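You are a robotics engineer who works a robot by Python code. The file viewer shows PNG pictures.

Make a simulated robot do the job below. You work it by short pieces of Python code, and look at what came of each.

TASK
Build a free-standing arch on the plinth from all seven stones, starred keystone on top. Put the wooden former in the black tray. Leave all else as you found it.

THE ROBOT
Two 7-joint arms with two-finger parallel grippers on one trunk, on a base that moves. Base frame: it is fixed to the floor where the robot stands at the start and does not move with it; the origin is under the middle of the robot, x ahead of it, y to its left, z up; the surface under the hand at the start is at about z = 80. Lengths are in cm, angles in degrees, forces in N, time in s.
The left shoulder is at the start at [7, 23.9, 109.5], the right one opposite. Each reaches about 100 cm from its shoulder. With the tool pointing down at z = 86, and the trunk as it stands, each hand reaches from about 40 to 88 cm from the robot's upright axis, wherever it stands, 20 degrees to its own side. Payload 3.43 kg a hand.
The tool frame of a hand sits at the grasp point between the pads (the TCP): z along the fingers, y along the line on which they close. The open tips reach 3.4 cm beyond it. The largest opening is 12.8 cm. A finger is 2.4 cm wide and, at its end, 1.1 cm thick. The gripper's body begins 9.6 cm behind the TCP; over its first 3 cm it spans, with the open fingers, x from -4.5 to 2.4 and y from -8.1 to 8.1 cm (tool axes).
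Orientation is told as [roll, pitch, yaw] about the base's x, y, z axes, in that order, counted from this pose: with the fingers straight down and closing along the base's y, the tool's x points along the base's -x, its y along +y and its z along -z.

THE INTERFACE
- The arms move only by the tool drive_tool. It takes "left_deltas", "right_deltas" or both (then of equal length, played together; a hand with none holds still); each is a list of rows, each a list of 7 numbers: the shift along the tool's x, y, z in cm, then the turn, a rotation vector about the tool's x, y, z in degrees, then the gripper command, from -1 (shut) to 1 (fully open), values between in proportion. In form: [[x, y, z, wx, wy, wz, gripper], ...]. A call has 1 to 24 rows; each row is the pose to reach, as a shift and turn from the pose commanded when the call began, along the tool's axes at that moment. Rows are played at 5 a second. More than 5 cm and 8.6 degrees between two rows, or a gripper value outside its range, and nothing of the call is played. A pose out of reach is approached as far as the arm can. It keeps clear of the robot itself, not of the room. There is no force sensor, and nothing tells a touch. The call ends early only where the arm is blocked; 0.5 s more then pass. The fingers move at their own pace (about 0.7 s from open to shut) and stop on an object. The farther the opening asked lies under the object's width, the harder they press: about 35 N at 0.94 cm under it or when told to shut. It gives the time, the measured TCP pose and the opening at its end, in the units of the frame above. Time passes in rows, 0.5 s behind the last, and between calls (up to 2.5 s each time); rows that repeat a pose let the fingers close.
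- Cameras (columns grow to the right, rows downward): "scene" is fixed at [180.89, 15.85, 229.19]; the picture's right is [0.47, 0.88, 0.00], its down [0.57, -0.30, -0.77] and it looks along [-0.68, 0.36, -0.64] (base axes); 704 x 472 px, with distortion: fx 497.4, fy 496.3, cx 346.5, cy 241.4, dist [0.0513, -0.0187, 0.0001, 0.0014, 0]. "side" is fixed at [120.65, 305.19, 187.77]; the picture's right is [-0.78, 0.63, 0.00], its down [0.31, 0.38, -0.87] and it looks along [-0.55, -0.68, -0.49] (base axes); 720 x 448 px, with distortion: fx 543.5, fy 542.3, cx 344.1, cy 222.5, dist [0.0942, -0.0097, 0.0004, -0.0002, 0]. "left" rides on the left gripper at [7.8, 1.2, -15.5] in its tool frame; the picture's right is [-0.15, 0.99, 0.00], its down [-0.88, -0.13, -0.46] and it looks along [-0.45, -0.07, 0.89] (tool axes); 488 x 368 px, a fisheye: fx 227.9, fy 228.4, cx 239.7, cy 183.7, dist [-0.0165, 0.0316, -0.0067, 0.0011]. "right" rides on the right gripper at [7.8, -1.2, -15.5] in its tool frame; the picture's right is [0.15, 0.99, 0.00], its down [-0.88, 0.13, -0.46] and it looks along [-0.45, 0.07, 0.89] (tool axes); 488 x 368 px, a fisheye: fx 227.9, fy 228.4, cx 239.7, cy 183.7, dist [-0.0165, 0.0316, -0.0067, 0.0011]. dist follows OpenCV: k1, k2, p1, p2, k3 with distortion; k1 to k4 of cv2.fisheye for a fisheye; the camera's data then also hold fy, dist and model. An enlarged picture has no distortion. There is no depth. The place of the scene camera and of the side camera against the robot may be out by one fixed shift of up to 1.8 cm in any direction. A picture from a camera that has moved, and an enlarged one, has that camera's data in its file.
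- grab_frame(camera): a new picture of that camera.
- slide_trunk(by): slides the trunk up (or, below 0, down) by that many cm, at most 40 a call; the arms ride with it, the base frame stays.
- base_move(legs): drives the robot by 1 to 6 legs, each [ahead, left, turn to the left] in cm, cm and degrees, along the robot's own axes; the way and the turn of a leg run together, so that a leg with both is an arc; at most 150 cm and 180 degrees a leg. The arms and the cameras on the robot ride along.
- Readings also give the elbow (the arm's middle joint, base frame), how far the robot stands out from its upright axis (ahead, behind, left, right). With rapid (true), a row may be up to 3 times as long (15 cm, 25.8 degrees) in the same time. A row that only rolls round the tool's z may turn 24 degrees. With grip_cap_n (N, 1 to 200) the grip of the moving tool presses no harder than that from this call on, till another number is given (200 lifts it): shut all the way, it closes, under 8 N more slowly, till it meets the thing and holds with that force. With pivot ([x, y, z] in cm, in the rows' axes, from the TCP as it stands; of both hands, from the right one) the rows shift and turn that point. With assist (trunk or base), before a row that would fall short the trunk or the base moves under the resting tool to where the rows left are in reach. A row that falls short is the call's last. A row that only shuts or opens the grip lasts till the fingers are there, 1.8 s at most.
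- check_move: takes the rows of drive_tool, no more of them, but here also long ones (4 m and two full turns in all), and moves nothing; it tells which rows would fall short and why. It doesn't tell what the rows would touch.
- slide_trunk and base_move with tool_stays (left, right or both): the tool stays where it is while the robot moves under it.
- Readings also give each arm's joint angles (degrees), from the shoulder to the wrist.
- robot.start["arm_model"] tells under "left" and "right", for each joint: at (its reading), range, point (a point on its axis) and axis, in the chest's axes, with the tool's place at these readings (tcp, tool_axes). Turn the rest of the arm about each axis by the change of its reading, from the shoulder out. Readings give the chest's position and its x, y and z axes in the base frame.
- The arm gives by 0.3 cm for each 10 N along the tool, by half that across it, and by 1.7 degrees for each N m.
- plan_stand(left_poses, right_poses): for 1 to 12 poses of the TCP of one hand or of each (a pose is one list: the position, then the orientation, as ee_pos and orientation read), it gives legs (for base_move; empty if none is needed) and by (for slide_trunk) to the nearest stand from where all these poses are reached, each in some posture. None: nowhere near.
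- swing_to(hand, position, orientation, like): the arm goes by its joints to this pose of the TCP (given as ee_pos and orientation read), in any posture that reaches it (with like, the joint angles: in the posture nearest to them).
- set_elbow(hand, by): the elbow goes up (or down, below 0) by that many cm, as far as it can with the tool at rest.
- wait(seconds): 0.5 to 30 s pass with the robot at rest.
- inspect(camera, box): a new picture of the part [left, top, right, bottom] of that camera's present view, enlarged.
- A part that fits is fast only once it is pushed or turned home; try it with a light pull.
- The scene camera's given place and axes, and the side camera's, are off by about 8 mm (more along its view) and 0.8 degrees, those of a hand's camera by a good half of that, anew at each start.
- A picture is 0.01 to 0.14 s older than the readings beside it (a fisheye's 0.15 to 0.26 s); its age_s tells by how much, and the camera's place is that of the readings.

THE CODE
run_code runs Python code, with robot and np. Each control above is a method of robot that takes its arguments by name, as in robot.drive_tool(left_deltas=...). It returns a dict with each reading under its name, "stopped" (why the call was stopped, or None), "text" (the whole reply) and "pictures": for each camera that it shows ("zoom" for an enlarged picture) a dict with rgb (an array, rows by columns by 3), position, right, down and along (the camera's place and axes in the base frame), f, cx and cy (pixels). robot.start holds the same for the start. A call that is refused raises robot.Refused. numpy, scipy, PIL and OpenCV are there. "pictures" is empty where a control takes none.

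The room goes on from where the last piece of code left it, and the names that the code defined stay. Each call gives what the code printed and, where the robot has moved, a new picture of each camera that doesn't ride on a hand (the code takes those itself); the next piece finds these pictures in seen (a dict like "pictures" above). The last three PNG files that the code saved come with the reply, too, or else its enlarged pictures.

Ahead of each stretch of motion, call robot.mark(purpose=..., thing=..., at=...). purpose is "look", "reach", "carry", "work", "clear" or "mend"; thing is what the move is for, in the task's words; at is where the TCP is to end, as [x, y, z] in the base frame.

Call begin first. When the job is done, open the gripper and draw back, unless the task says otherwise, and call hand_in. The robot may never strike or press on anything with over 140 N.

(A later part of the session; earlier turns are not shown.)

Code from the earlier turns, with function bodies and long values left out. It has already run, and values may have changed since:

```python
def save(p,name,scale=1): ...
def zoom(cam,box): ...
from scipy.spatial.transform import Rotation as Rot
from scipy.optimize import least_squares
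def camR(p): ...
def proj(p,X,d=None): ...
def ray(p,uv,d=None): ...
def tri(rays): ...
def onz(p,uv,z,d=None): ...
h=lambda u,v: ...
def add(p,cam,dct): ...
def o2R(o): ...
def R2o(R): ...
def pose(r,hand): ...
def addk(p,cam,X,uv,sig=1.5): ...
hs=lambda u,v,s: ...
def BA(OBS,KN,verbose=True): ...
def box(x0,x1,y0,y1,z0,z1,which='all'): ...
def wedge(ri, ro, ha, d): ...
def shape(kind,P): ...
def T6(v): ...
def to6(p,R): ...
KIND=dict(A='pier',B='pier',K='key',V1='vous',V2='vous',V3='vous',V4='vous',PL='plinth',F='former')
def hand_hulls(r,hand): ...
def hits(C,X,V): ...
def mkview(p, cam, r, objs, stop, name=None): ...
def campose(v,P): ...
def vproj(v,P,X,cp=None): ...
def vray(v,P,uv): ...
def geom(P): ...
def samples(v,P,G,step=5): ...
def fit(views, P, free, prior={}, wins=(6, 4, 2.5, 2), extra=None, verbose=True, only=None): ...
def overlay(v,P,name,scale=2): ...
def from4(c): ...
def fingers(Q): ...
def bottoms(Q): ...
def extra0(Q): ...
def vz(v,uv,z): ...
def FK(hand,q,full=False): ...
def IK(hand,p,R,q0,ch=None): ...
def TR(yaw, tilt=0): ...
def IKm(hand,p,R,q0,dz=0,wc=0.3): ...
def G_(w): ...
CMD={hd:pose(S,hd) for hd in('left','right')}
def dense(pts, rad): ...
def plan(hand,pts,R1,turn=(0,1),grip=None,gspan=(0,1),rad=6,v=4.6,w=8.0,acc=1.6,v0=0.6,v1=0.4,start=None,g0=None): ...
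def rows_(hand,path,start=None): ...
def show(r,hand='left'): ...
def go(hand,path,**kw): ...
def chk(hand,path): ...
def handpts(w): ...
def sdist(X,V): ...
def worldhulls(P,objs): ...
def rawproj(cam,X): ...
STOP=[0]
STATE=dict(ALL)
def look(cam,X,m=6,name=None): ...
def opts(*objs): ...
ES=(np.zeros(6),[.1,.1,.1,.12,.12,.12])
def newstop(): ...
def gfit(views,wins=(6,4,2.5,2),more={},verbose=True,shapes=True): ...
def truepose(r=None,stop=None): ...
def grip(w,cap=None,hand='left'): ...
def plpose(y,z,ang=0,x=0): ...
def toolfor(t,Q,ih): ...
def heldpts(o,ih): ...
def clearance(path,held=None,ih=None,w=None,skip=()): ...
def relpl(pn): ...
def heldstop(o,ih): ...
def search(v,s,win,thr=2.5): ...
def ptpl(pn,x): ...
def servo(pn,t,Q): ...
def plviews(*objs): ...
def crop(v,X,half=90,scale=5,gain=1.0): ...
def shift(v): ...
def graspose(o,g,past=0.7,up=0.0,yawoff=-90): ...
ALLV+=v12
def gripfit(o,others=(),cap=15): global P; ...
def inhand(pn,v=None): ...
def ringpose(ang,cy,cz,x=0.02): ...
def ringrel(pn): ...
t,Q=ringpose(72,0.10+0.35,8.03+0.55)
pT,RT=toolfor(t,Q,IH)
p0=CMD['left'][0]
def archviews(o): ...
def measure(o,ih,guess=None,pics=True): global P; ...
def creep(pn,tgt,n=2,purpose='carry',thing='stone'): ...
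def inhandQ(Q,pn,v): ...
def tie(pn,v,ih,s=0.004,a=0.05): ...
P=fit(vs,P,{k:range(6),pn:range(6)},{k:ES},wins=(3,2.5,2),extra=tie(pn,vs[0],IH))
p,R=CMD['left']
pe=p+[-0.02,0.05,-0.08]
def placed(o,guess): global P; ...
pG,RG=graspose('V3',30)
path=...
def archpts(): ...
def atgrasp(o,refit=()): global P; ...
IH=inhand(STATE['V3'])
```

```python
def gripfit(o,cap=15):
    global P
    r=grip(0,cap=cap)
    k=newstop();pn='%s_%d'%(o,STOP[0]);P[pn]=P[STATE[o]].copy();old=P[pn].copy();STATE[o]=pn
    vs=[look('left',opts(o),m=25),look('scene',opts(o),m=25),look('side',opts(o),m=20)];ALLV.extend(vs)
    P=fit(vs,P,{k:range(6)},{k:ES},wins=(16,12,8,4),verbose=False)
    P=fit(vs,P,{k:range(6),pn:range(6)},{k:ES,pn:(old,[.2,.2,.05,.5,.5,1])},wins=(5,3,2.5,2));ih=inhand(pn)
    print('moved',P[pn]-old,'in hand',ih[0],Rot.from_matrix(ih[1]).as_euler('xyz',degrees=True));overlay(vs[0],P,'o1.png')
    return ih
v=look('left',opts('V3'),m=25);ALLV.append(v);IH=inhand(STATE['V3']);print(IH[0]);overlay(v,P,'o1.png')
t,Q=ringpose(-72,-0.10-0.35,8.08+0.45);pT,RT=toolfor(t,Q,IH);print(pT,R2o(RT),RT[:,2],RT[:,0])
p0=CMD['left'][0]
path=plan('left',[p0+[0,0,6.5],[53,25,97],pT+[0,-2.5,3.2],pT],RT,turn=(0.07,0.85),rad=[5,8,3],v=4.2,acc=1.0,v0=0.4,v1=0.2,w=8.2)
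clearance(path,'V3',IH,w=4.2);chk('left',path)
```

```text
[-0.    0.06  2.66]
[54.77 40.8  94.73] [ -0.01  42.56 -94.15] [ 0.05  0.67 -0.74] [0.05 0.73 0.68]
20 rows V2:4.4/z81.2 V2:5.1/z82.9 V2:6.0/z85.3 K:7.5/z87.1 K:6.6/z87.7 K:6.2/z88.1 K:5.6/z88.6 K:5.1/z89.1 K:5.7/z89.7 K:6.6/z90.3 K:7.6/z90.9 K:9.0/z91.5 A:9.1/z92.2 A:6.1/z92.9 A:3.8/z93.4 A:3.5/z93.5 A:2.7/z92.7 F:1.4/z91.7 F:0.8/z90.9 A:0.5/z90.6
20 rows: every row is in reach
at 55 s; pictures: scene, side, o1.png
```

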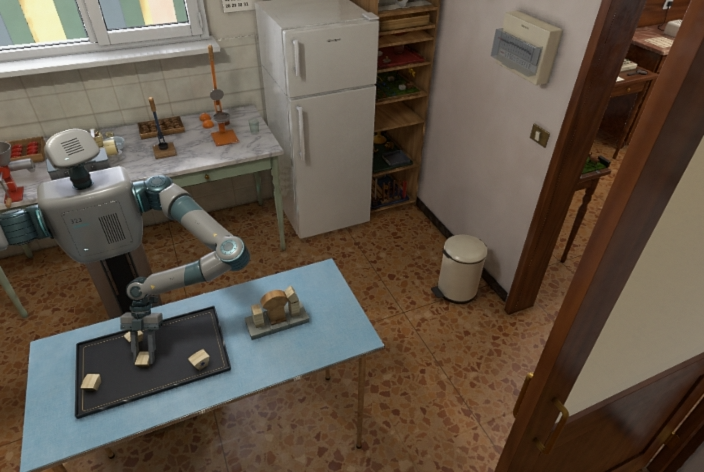

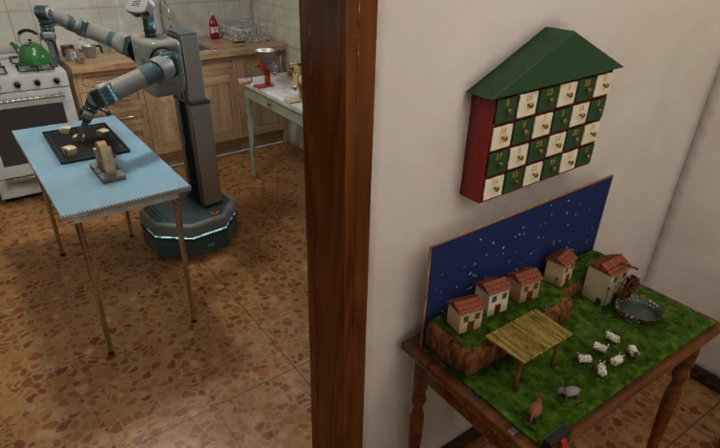

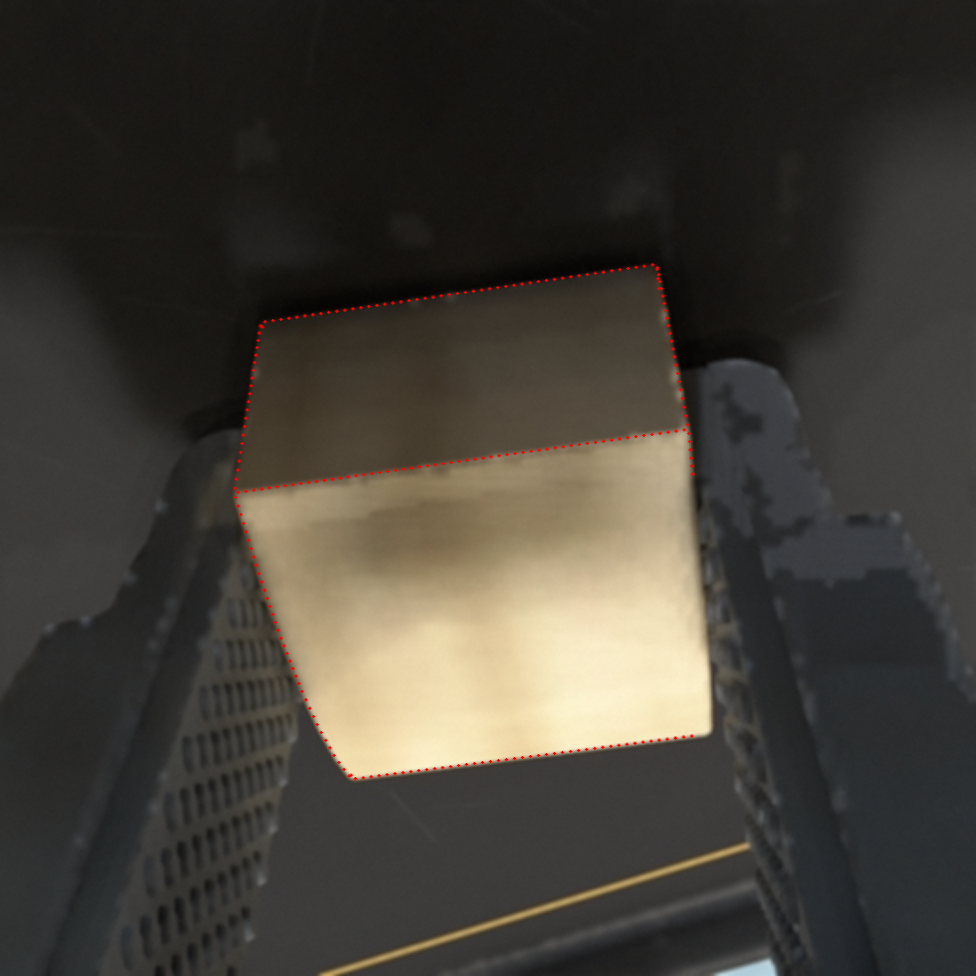

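```python
t,Q=ringpose(-72,-0.10-0.5,8.08+0.5);pT,RT=toolfor(t,Q,IH)
path=plan('left',[p0+[0,0,6.5],[53,25,97],pT+[0,-2.5,3.2],pT],RT,turn=(0.07,0.85),rad=[5,8,3],v=4.2,acc=1.0,v0=0.4,v1=0.2,w=8.2)
robot.mark(purpose='carry',thing='second wedge stone',at=[float(x) for x in pT])
r=go('left',path)
def measure(o,ih,guess=None,pics=True,s=0.004,a=0.05):
    global P
    k,pn=heldstop(o,ih)
    if guess is not None: P[pn]=to6(*guess)
    vs=archviews(o);ALLV.extend(vs);others=[q for q in STATE if q!=o]
    P=fit(vs[:2],P,{k:range(6)},{k:ES},wins=(16,12,8,4),verbose=False,only=others)
    b=inhandQ({**P,pn:np.zeros(6)},pn,vs[0]);Rt=b[1].T;p=-Rt@b[0];P[pn]=to6(p+Rt@ih[0],Rt@ih[1])
    P=fit(vs,P,{k:range(6),pn:range(6)},{k:ES},wins=(8,6,4,2.5,2),extra=tie(pn,vs[0],ih,s,a))
    print(ringrel(pn),'| in hand',inhand(pn)[0],Rot.from_matrix(inhand(pn)[1]).as_euler('xyz',degrees=True))
    if pics: overlay(vs[0],P,'o1.png');overlay(vs[2],P,'o2.png');overlay(vs[3],P,'o3.png')
    return pn,vs
pn,vs=measure('V3',IH,s=0.03,a=0.3)
```

```text
t 59.6 stopped None left [54.69 40.53 94.72] [-0.2, 42.4, -94.1] open 4.18 q [111.3, 41.3, -131.7, 115.9, 75.9, -97.9, -22.4] chest [0.45, 0.04, 119.24]
   meas-cmd [-0.07 -0.12 -0.06] [-0.15  0.15  0.19]
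left20  A:36/1.16 V3:159/0.39 PL:31/0.13 F:87/0.27
left20  A:23/1.91 B:35/0.65 V1:43/0.82 V3:95/0.34 PL:100/0.44 F:100/0.40
scene20  A:111/0.92 B:166/0.51 V1:147/0.41 V3:127/0.43 PL:35/0.25 F:309/0.59
side20  A:105/0.34 B:130/0.40 K:21/0.26 V1:142/0.26 V2:29/0.30 V3:81/0.21 PL:34/0.33 F:118/0.45
e_left_20 [-0.12 -0.14 -0.06 -0.16  0.03 -0.07] +- [0.01 0.01 0.02 0.05 0.04 0.05]
V3_20 [54.92 42.26 92.68 72.48  0.03 -4.07] +- [0.01 0.01 0.01 0.12 0.15 0.13]
x 0.00 centre y -0.76 z 8.50 ang -72.48 pitch 0.03 yaw -0.03 | in hand [-0.01  0.05  2.67] [-149.94    0.     90.  ]
at 60 s; pictures: scene, side, o1.png, o2.png, o3.png
```

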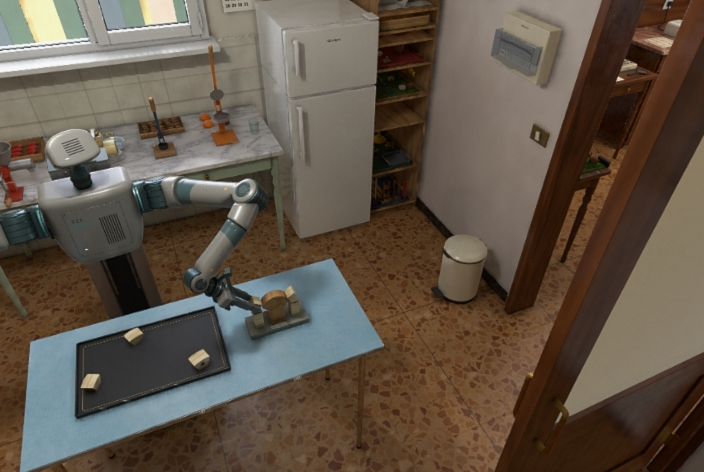

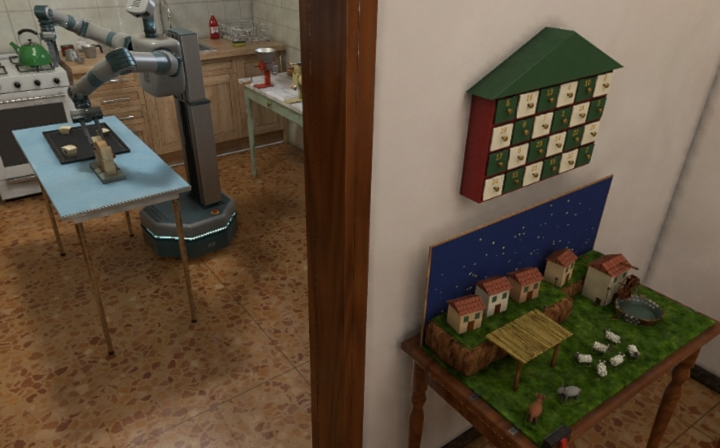

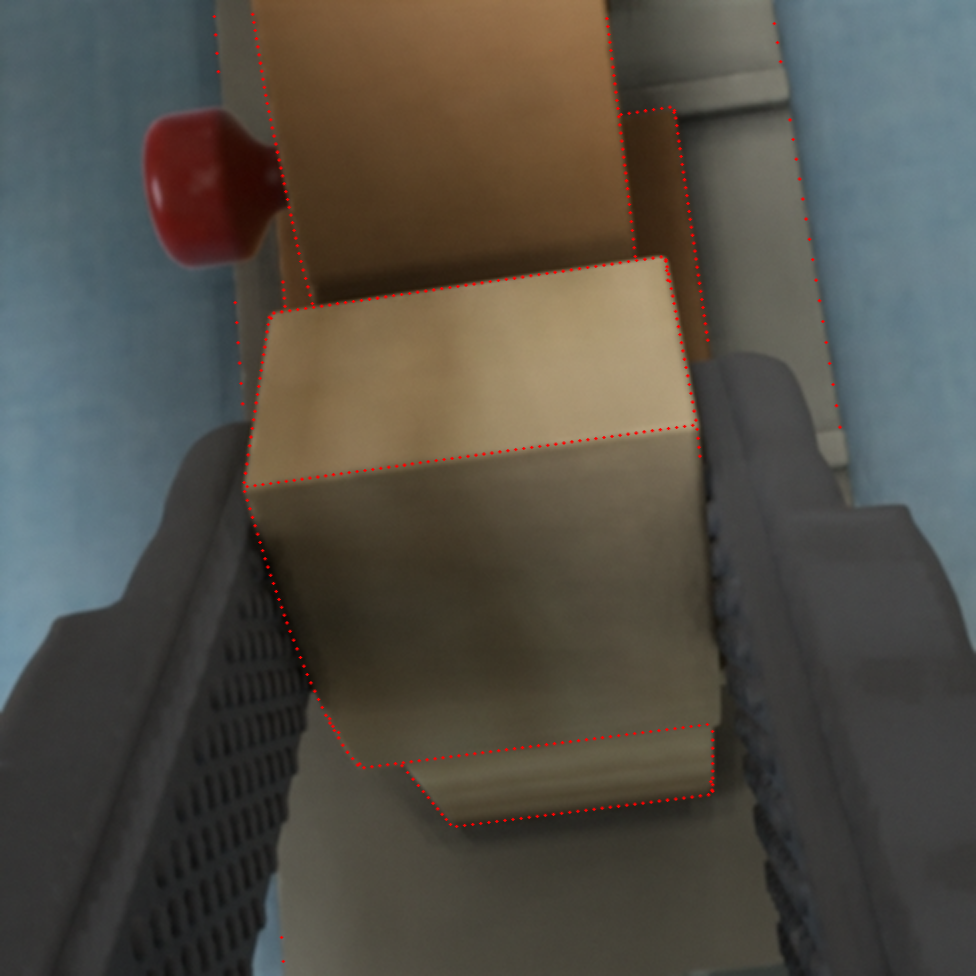

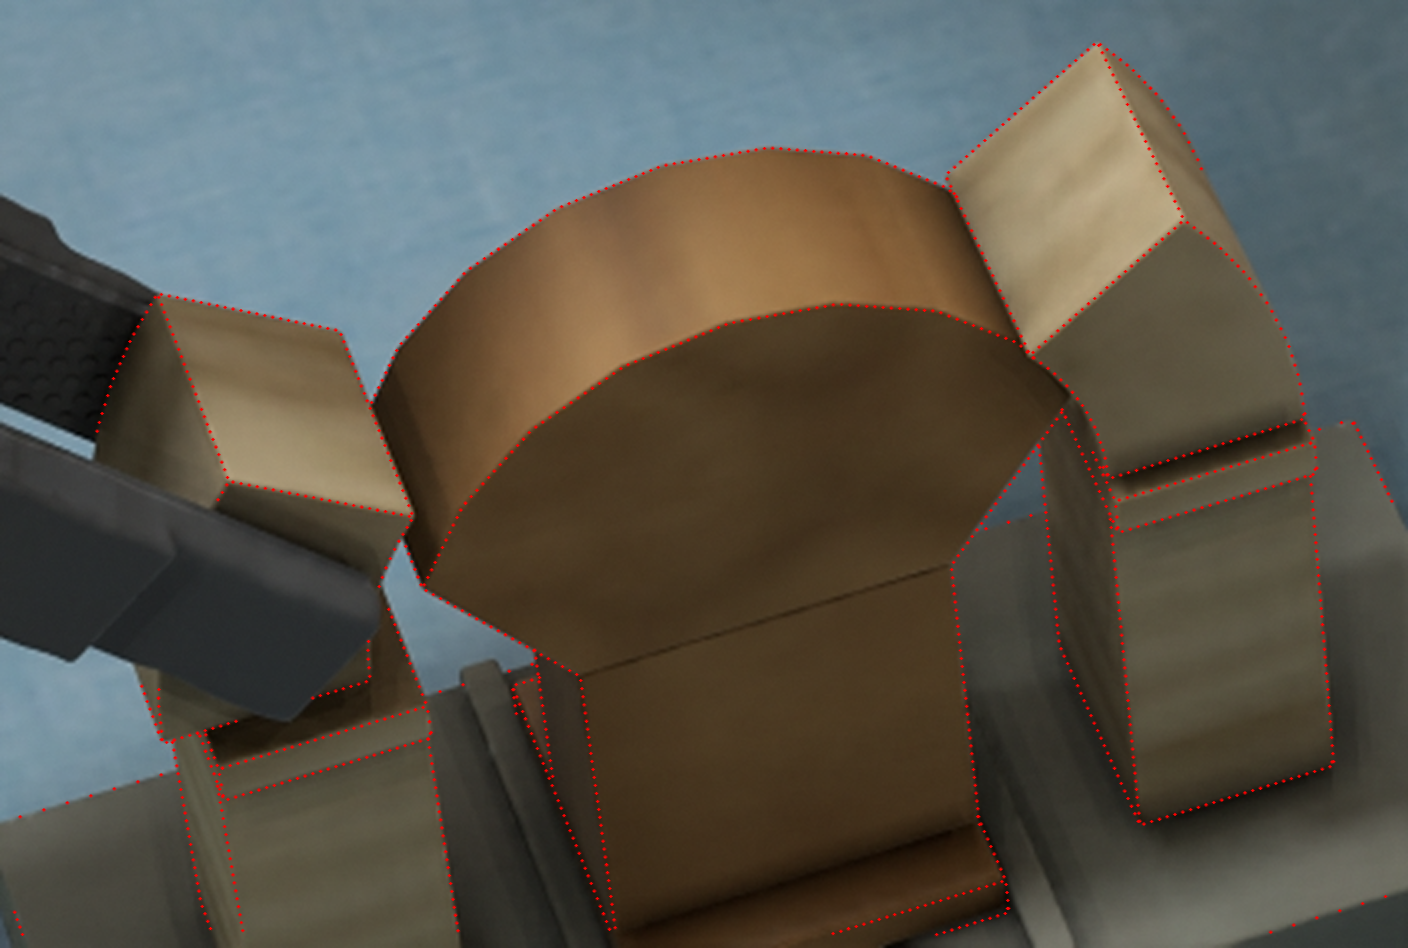

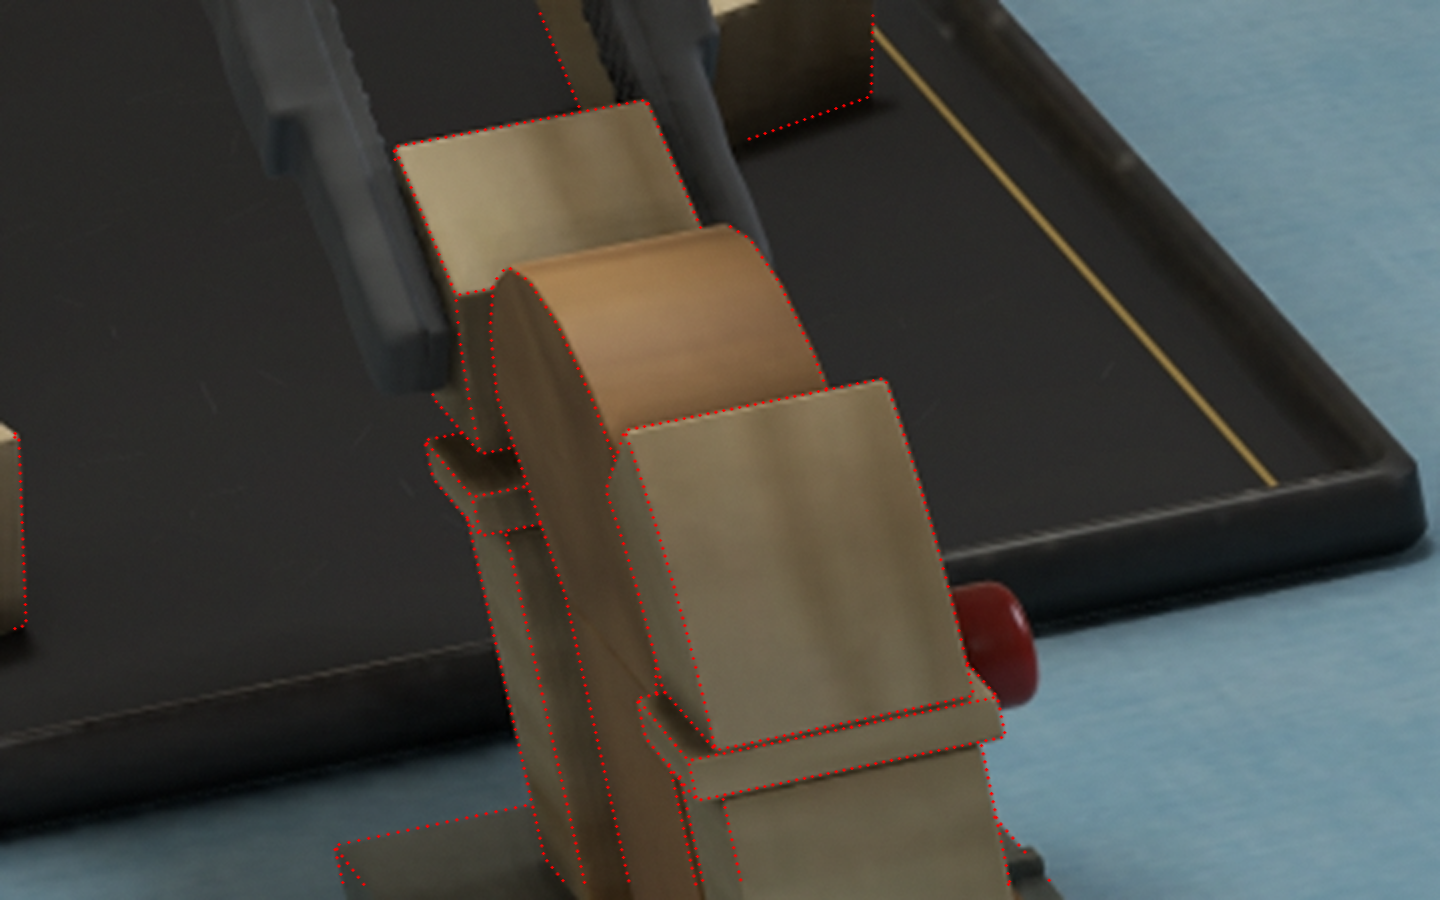

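```python
def recenter(v,objs):
    G=geom(P);A=[];b=[]
    for s in samples(v,P,G):
        if s['o'] not in objs: continue
        m=search(v,s,2.5);t,R=T6(P[m['pn']]);E=G[KIND[m['o']]][1][m['ei']];X=(E[:,0]+(E[:,1]-E[:,0])*m['ts'][:,None])@R.T+t
        if len(X): A.append(m['nr']);b.append(((m['m']-vproj(v,P,X))*m['nr']).sum(1))
    A=np.concatenate(A);b=np.concatenate(b);d=least_squares(lambda x:A@x-b,[0,0],loss='soft_l1',f_scale=.3).x
    v['p']=dict(v['p']);v['p']['cx']+=d[0];v['p']['cy']+=d[1]
_av=archviews
def archviews(o):
    vs=_av(o)
    for v in vs[2:]: recenter(v,['A','B','PL'])
    return vs
IH=inhand(pn);tg=ringpose(-72,-0.16,8.08+0.04)
r=creep(pn,tg,thing='second wedge stone')
pn,vs=measure('V3',IH,tg)
```

```text
shift [ 0.06  0.63 -0.31]
t 60.3 stopped None left [54.82 41.25 94.43] [0.0, 41.9, -94.0] open 4.18 q [111.3, 42.3, -131.9, 115.8, 75.2, -97.3, -23.1] chest [0.45, 0.07, 119.25]
   meas-cmd [ 0.   -0.03 -0.03] [-0.17  0.03  0.12]
left21  A:92/0.70 V3:161/0.32 PL:26/0.23 F:70/0.37
left21  A:54/0.73 B:36/0.79 V1:39/0.69 V3:86/0.24 PL:59/0.69 F:94/0.48
scene21  A:107/0.27 B:180/0.52 V1:155/0.50 V3:110/0.35 PL:29/0.63 F:293/0.54
side21  A:106/0.35 B:133/0.30 V1:145/0.28 V2:22/0.31 V3:78/0.30 PL:37/0.15 F:119/0.39
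e_left_21 [-0.08 -0.21 -0.18  0.   -0.01 -0.09] +- [0.01 0.01 0.01 0.06 0.04 0.05]
V3_21 [54.91 42.83 92.37 71.99 -0.01 -3.96] +- [0.01 0.01 0.01 0.07 0.06 0.07]
x -0.04 centre y -0.21 z 8.14 ang -71.99 pitch -0.01 yaw 0.09 | in hand [-0.02  0.05  2.67] [-149.91   -0.     90.  ]
at 60 s; pictures: scene, side, o1.png, o2.png, o3.png
```

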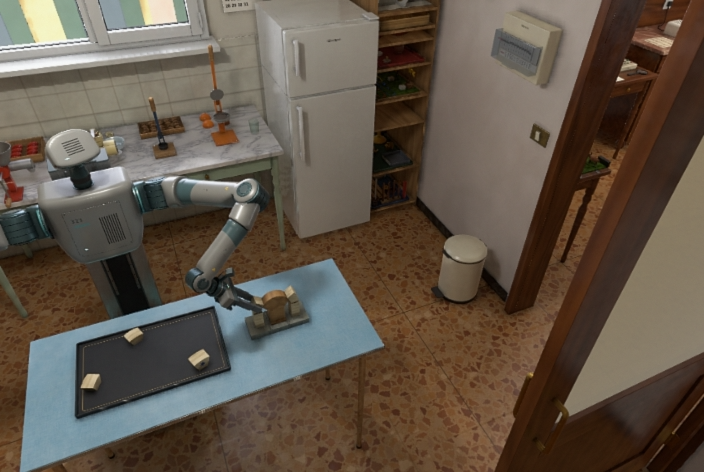

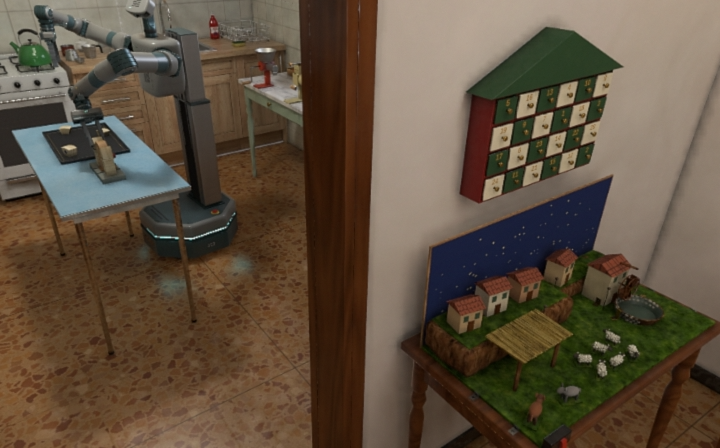

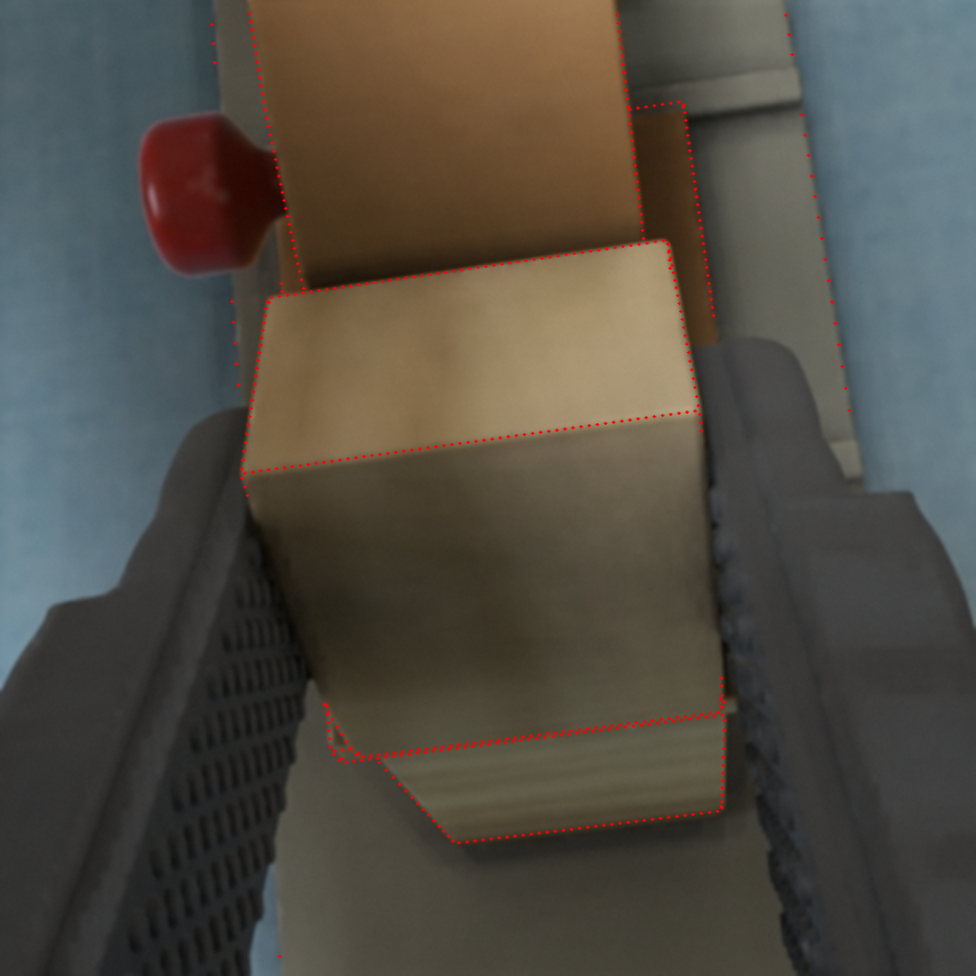

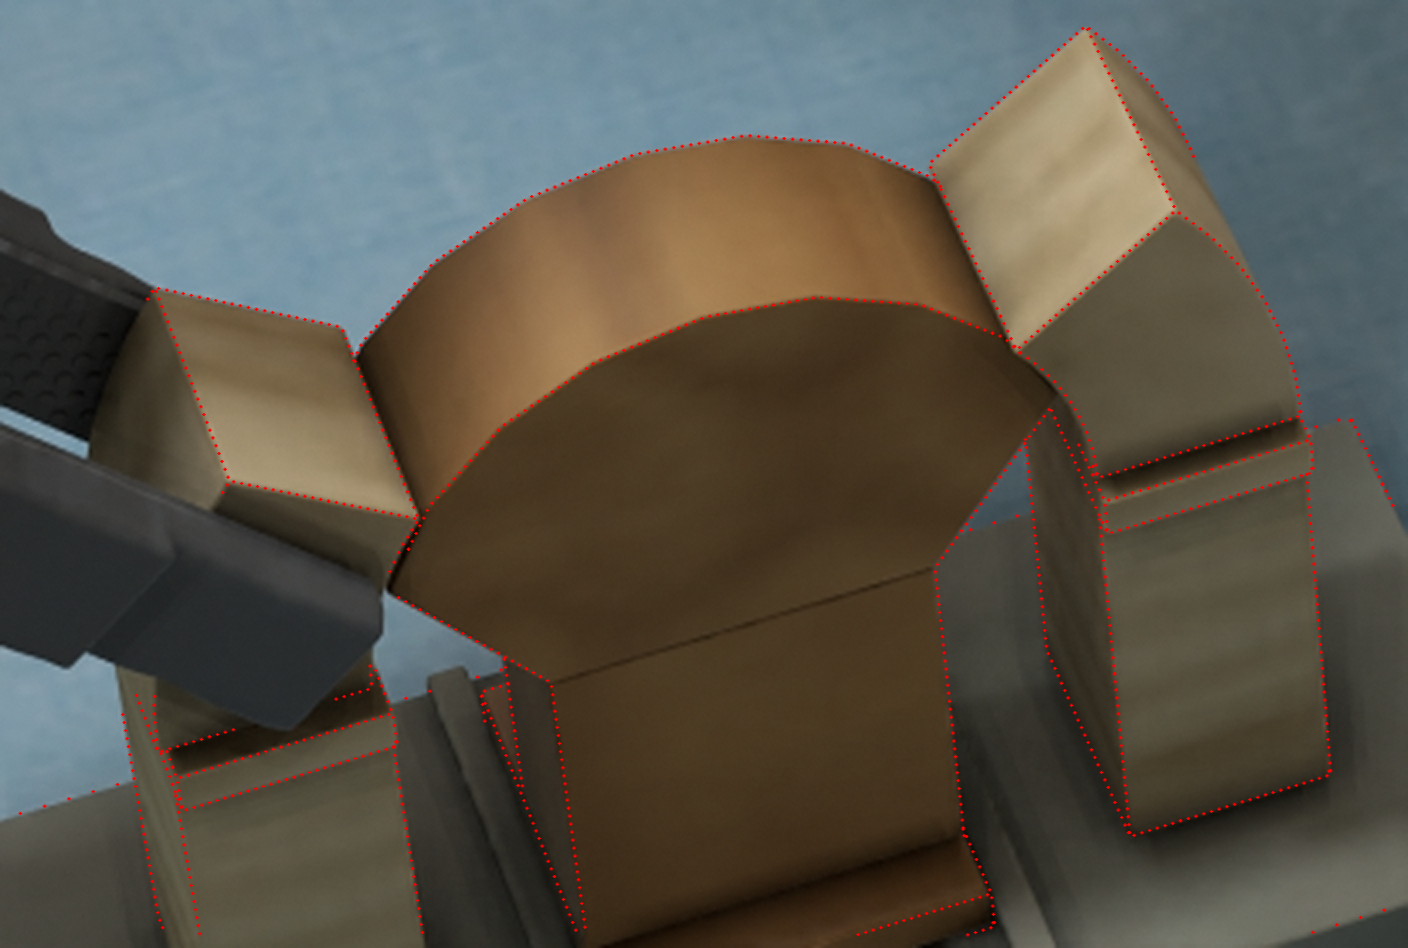

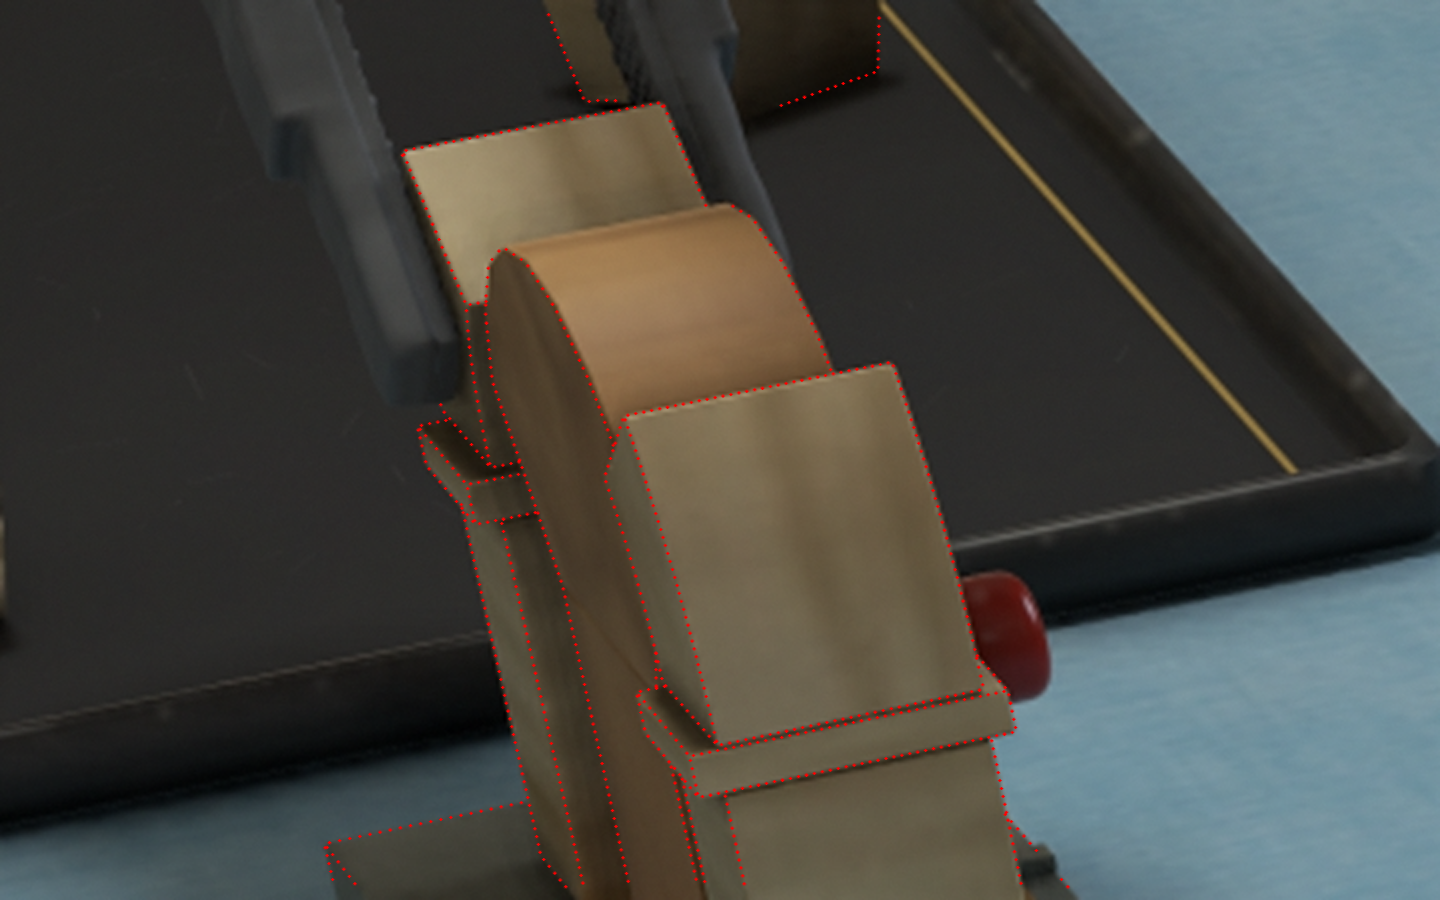

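```python
def fixedonly(pn,vs,more=()):
    global P
    Pk=P;fr={pn:range(6)};fr.update({STATE[q]:range(6) for q in more})
    P=fit(vs[2:],P,fr,{q:(P[q].copy(),[.3,.3,.3,.3,.3,.3]) for q in fr},wins=(4,3,2.5,2),verbose=False);print('fixed only:',ringrel(pn))
    for q in more: print('  ',q,ringrel(STATE[q]) if KIND[q] in('vous','key') else relpl(STATE[q]))
    out=P;P=Pk;return out
Pf=fixedonly(pn,vs,['F','A','B','V1'])
```

```text
fixed only: x -0.05 centre y -0.19 z 8.15 ang -72.24 pitch 0.01 yaw 0.07
   F (array([ 0.02, -0.03, -0.04]), array([-0.04, -0.2 ,  0.32]))
   A (array([ 0.01, -7.11,  8.  ]), array([0.13, 0.03, 0.13]))
   B (array([0.04, 7.1 , 7.99]), array([ 0.02, -0.06, -0.01]))
   V1 x 0.02 centre y 0.03 z 8.07 ang 71.94 pitch 0.09 yaw 0.55
at 60 s; pictures: none, as the robot has not moved
```

```python
p,R=CMD['left'];pe=p+[0.05,0.09,-0.07]
robot.mark(purpose='carry',thing='second wedge stone',at=[float(x) for x in pe])
r=go('left',[(pe,R,-1),(pe,R,-1),(pe,R,G_(5.8))])
P['F']=Pf['F']
vs=placed('V3',ringpose(-72,-0.11,8.07,0.0));Pf=fixedonly('V3_s',vs,['F'])
pG,RG=graspose('V2',-15,past=0.75);print(pG,R2o(RG))
path=plan('left',[pe-R[:,2]*5.5+[0,0,1],[46,15,96],pG+[0,0,7],pG],RG,turn=(0.12,0.85),rad=[4,10,4],v=4.5,acc=1.2,v0=0.5,v1=0.2)
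clearance(path);chk('left',path)
```

```text
t 61.1 stopped None left [54.89 41.38 94.46] [-0.1, 41.9, -94.0] open 5.81 q [111.2, 42.4, -131.9, 115.5, 75.0, -97.1, -23.5] chest [0.44, 0.05, 119.25]
   meas-cmd [0.02 0.01 0.07] [-0.17  0.11  0.19]
left22  A:132/0.89 V3:189/0.27 PL:37/0.12 F:93/0.21
left22  A:66/0.49 B:34/0.64 V1:39/0.43 V3:100/0.13 PL:76/0.34 F:104/0.19
scene22  A:83/0.35 B:178/0.41 V1:155/0.42 V3:112/0.25 PL:29/0.49 F:270/0.32
side22  A:101/0.45 B:133/0.30 V1:144/0.25 V2:23/0.35 V3:98/0.28 PL:35/0.15 F:113/0.30
e_left_22 [-0.01 -0.13 -0.13 -0.16 -0.09 -0.02] +- [0.01 0.01 0.02 0.05 0.03 0.04]
V3_s [54.96 42.96 92.3  72.32 -0.19 -4.  ] +- [0.01 0.01 0.01 0.12 0.14 0.13]
x -0.00 centre y -0.06 z 8.10 ang -72.32 pitch -0.19 yaw 0.04
fixed only: x 0.00 centre y -0.05 z 8.10 ang -72.39 pitch -0.16 yaw 0.01
   F (array([ 0.02, -0.03, -0.04]), array([-0.04, -0.22,  0.33]))
[40.54 -0.89 84.83] [  0.    15.   -70.22]
17 rows V3:0.8/z91.9 V3:0.8/z93.6 V3:3.2/z95.3 V3:6.5/z95.4 A:8.9/z94.7 K:11.3/z94.0 K:9.8/z93.3 K:8.8/z92.5 V2:10.4/z91.7 V2:8.6/z90.8 V2:6.8/z89.9 V2:5.2/z89.0 V2:3.3/z87.1 V2:1.0/z84.7 V2:0.8/z82.9 V2:0.8/z81.8 V2:0.8/z81.2
17 rows: every row is in reach
at 61 s; pictures: scene, side, o1.png, o2.png
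```

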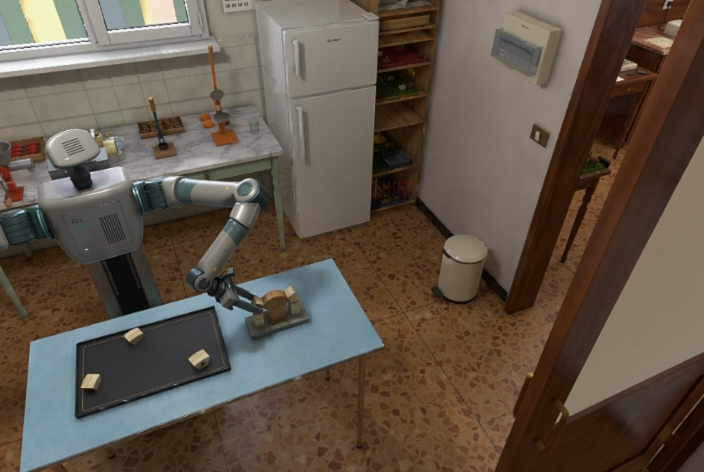

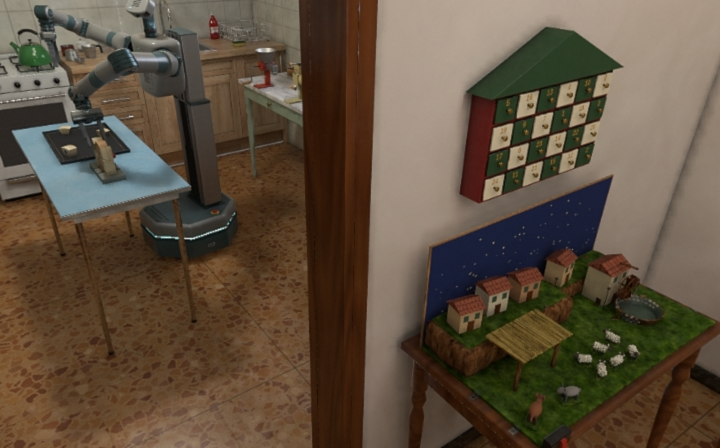

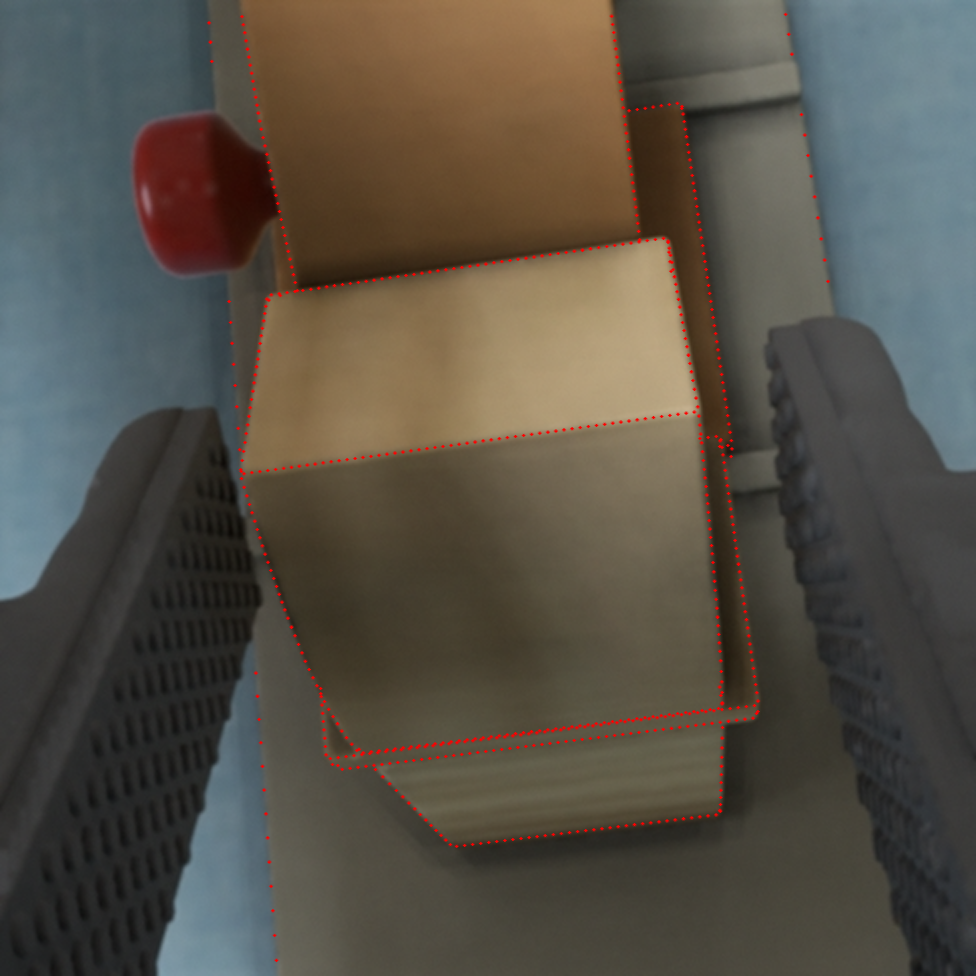

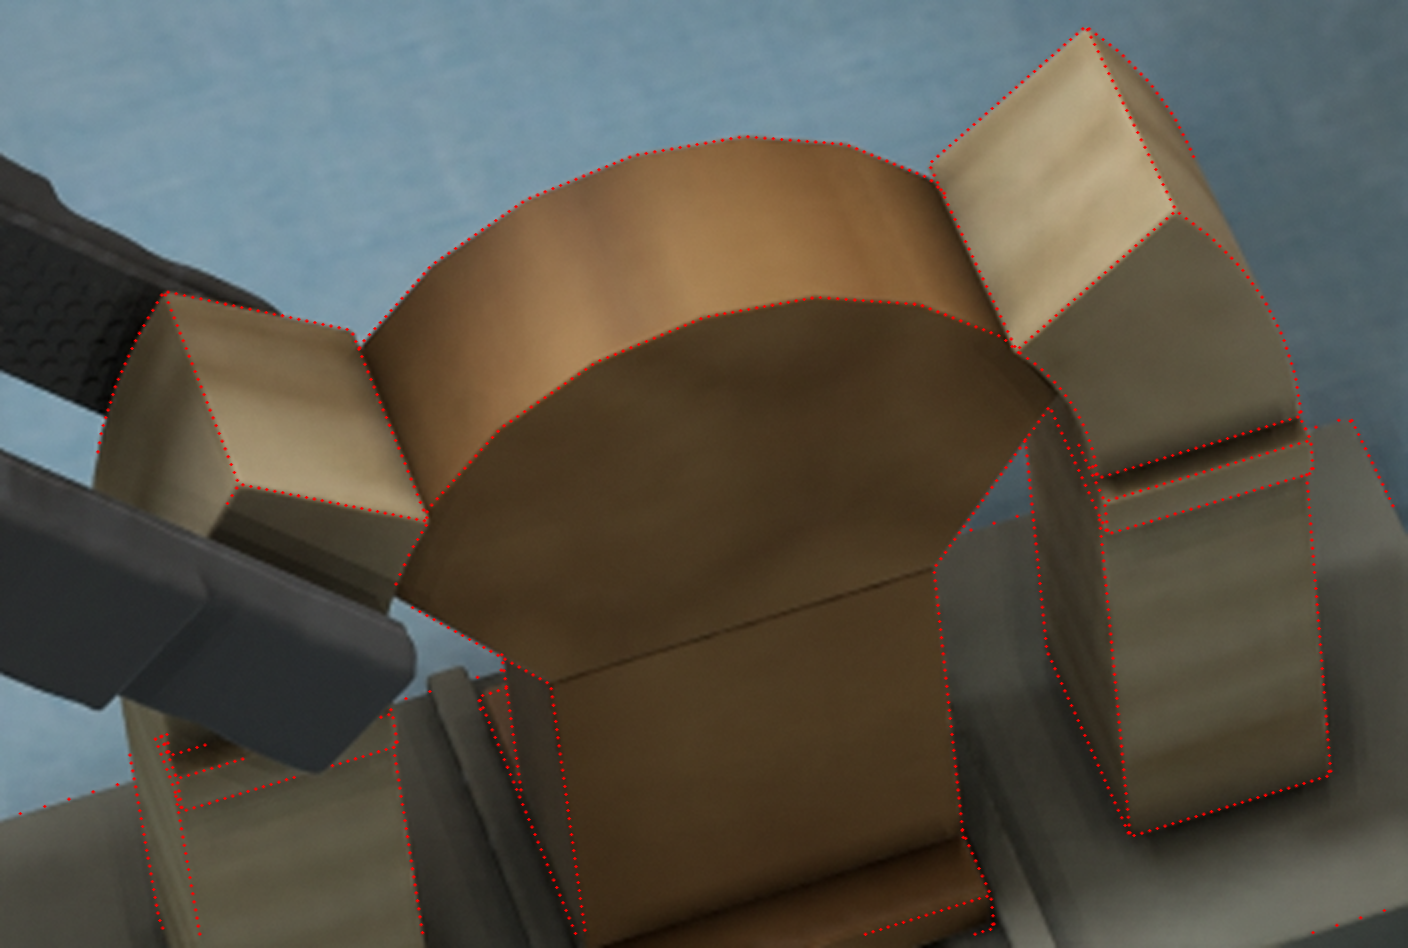

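```python
robot.mark(purpose='reach',thing='third wedge stone',at=[float(x) for x in pG])
r=go('left',path)
vs=atgrasp('V2',['V3'])
```

```text
t 64.9 stopped None left [40.7  -0.79 85.04] [0.0, 15.2, -70.4] open 5.81 q [93.7, 3.7, -113.0, 113.3, 93.7, -79.6, 36.9] chest [0.37, -0.24, 119.51]
   meas-cmd [0.16 0.1  0.21] [ 0.19  0.07 -0.18]
stone in hand frame [ 0.03 -0.14  2.97]
scene23  A:147/0.40 B:173/0.34 V1:145/0.39 V3:179/0.37 PL:31/0.50 F:244/0.32
side23  A:97/0.38 B:117/0.28 K:38/0.14 V1:124/0.23 V2:83/0.25 V3:87/0.20 PL:32/0.08 F:97/0.29
V3_s [54.95 42.96 92.3  72.22  0.11 -3.88] +- [0.01 0.01 0.01 0.21 0.18 0.16]
V3 x -0.01 centre y -0.07 z 8.08 ang -72.22 pitch 0.11 yaw 0.16
at 65 s; pictures: scene, side, o1.png, o2.png, o3.png
```

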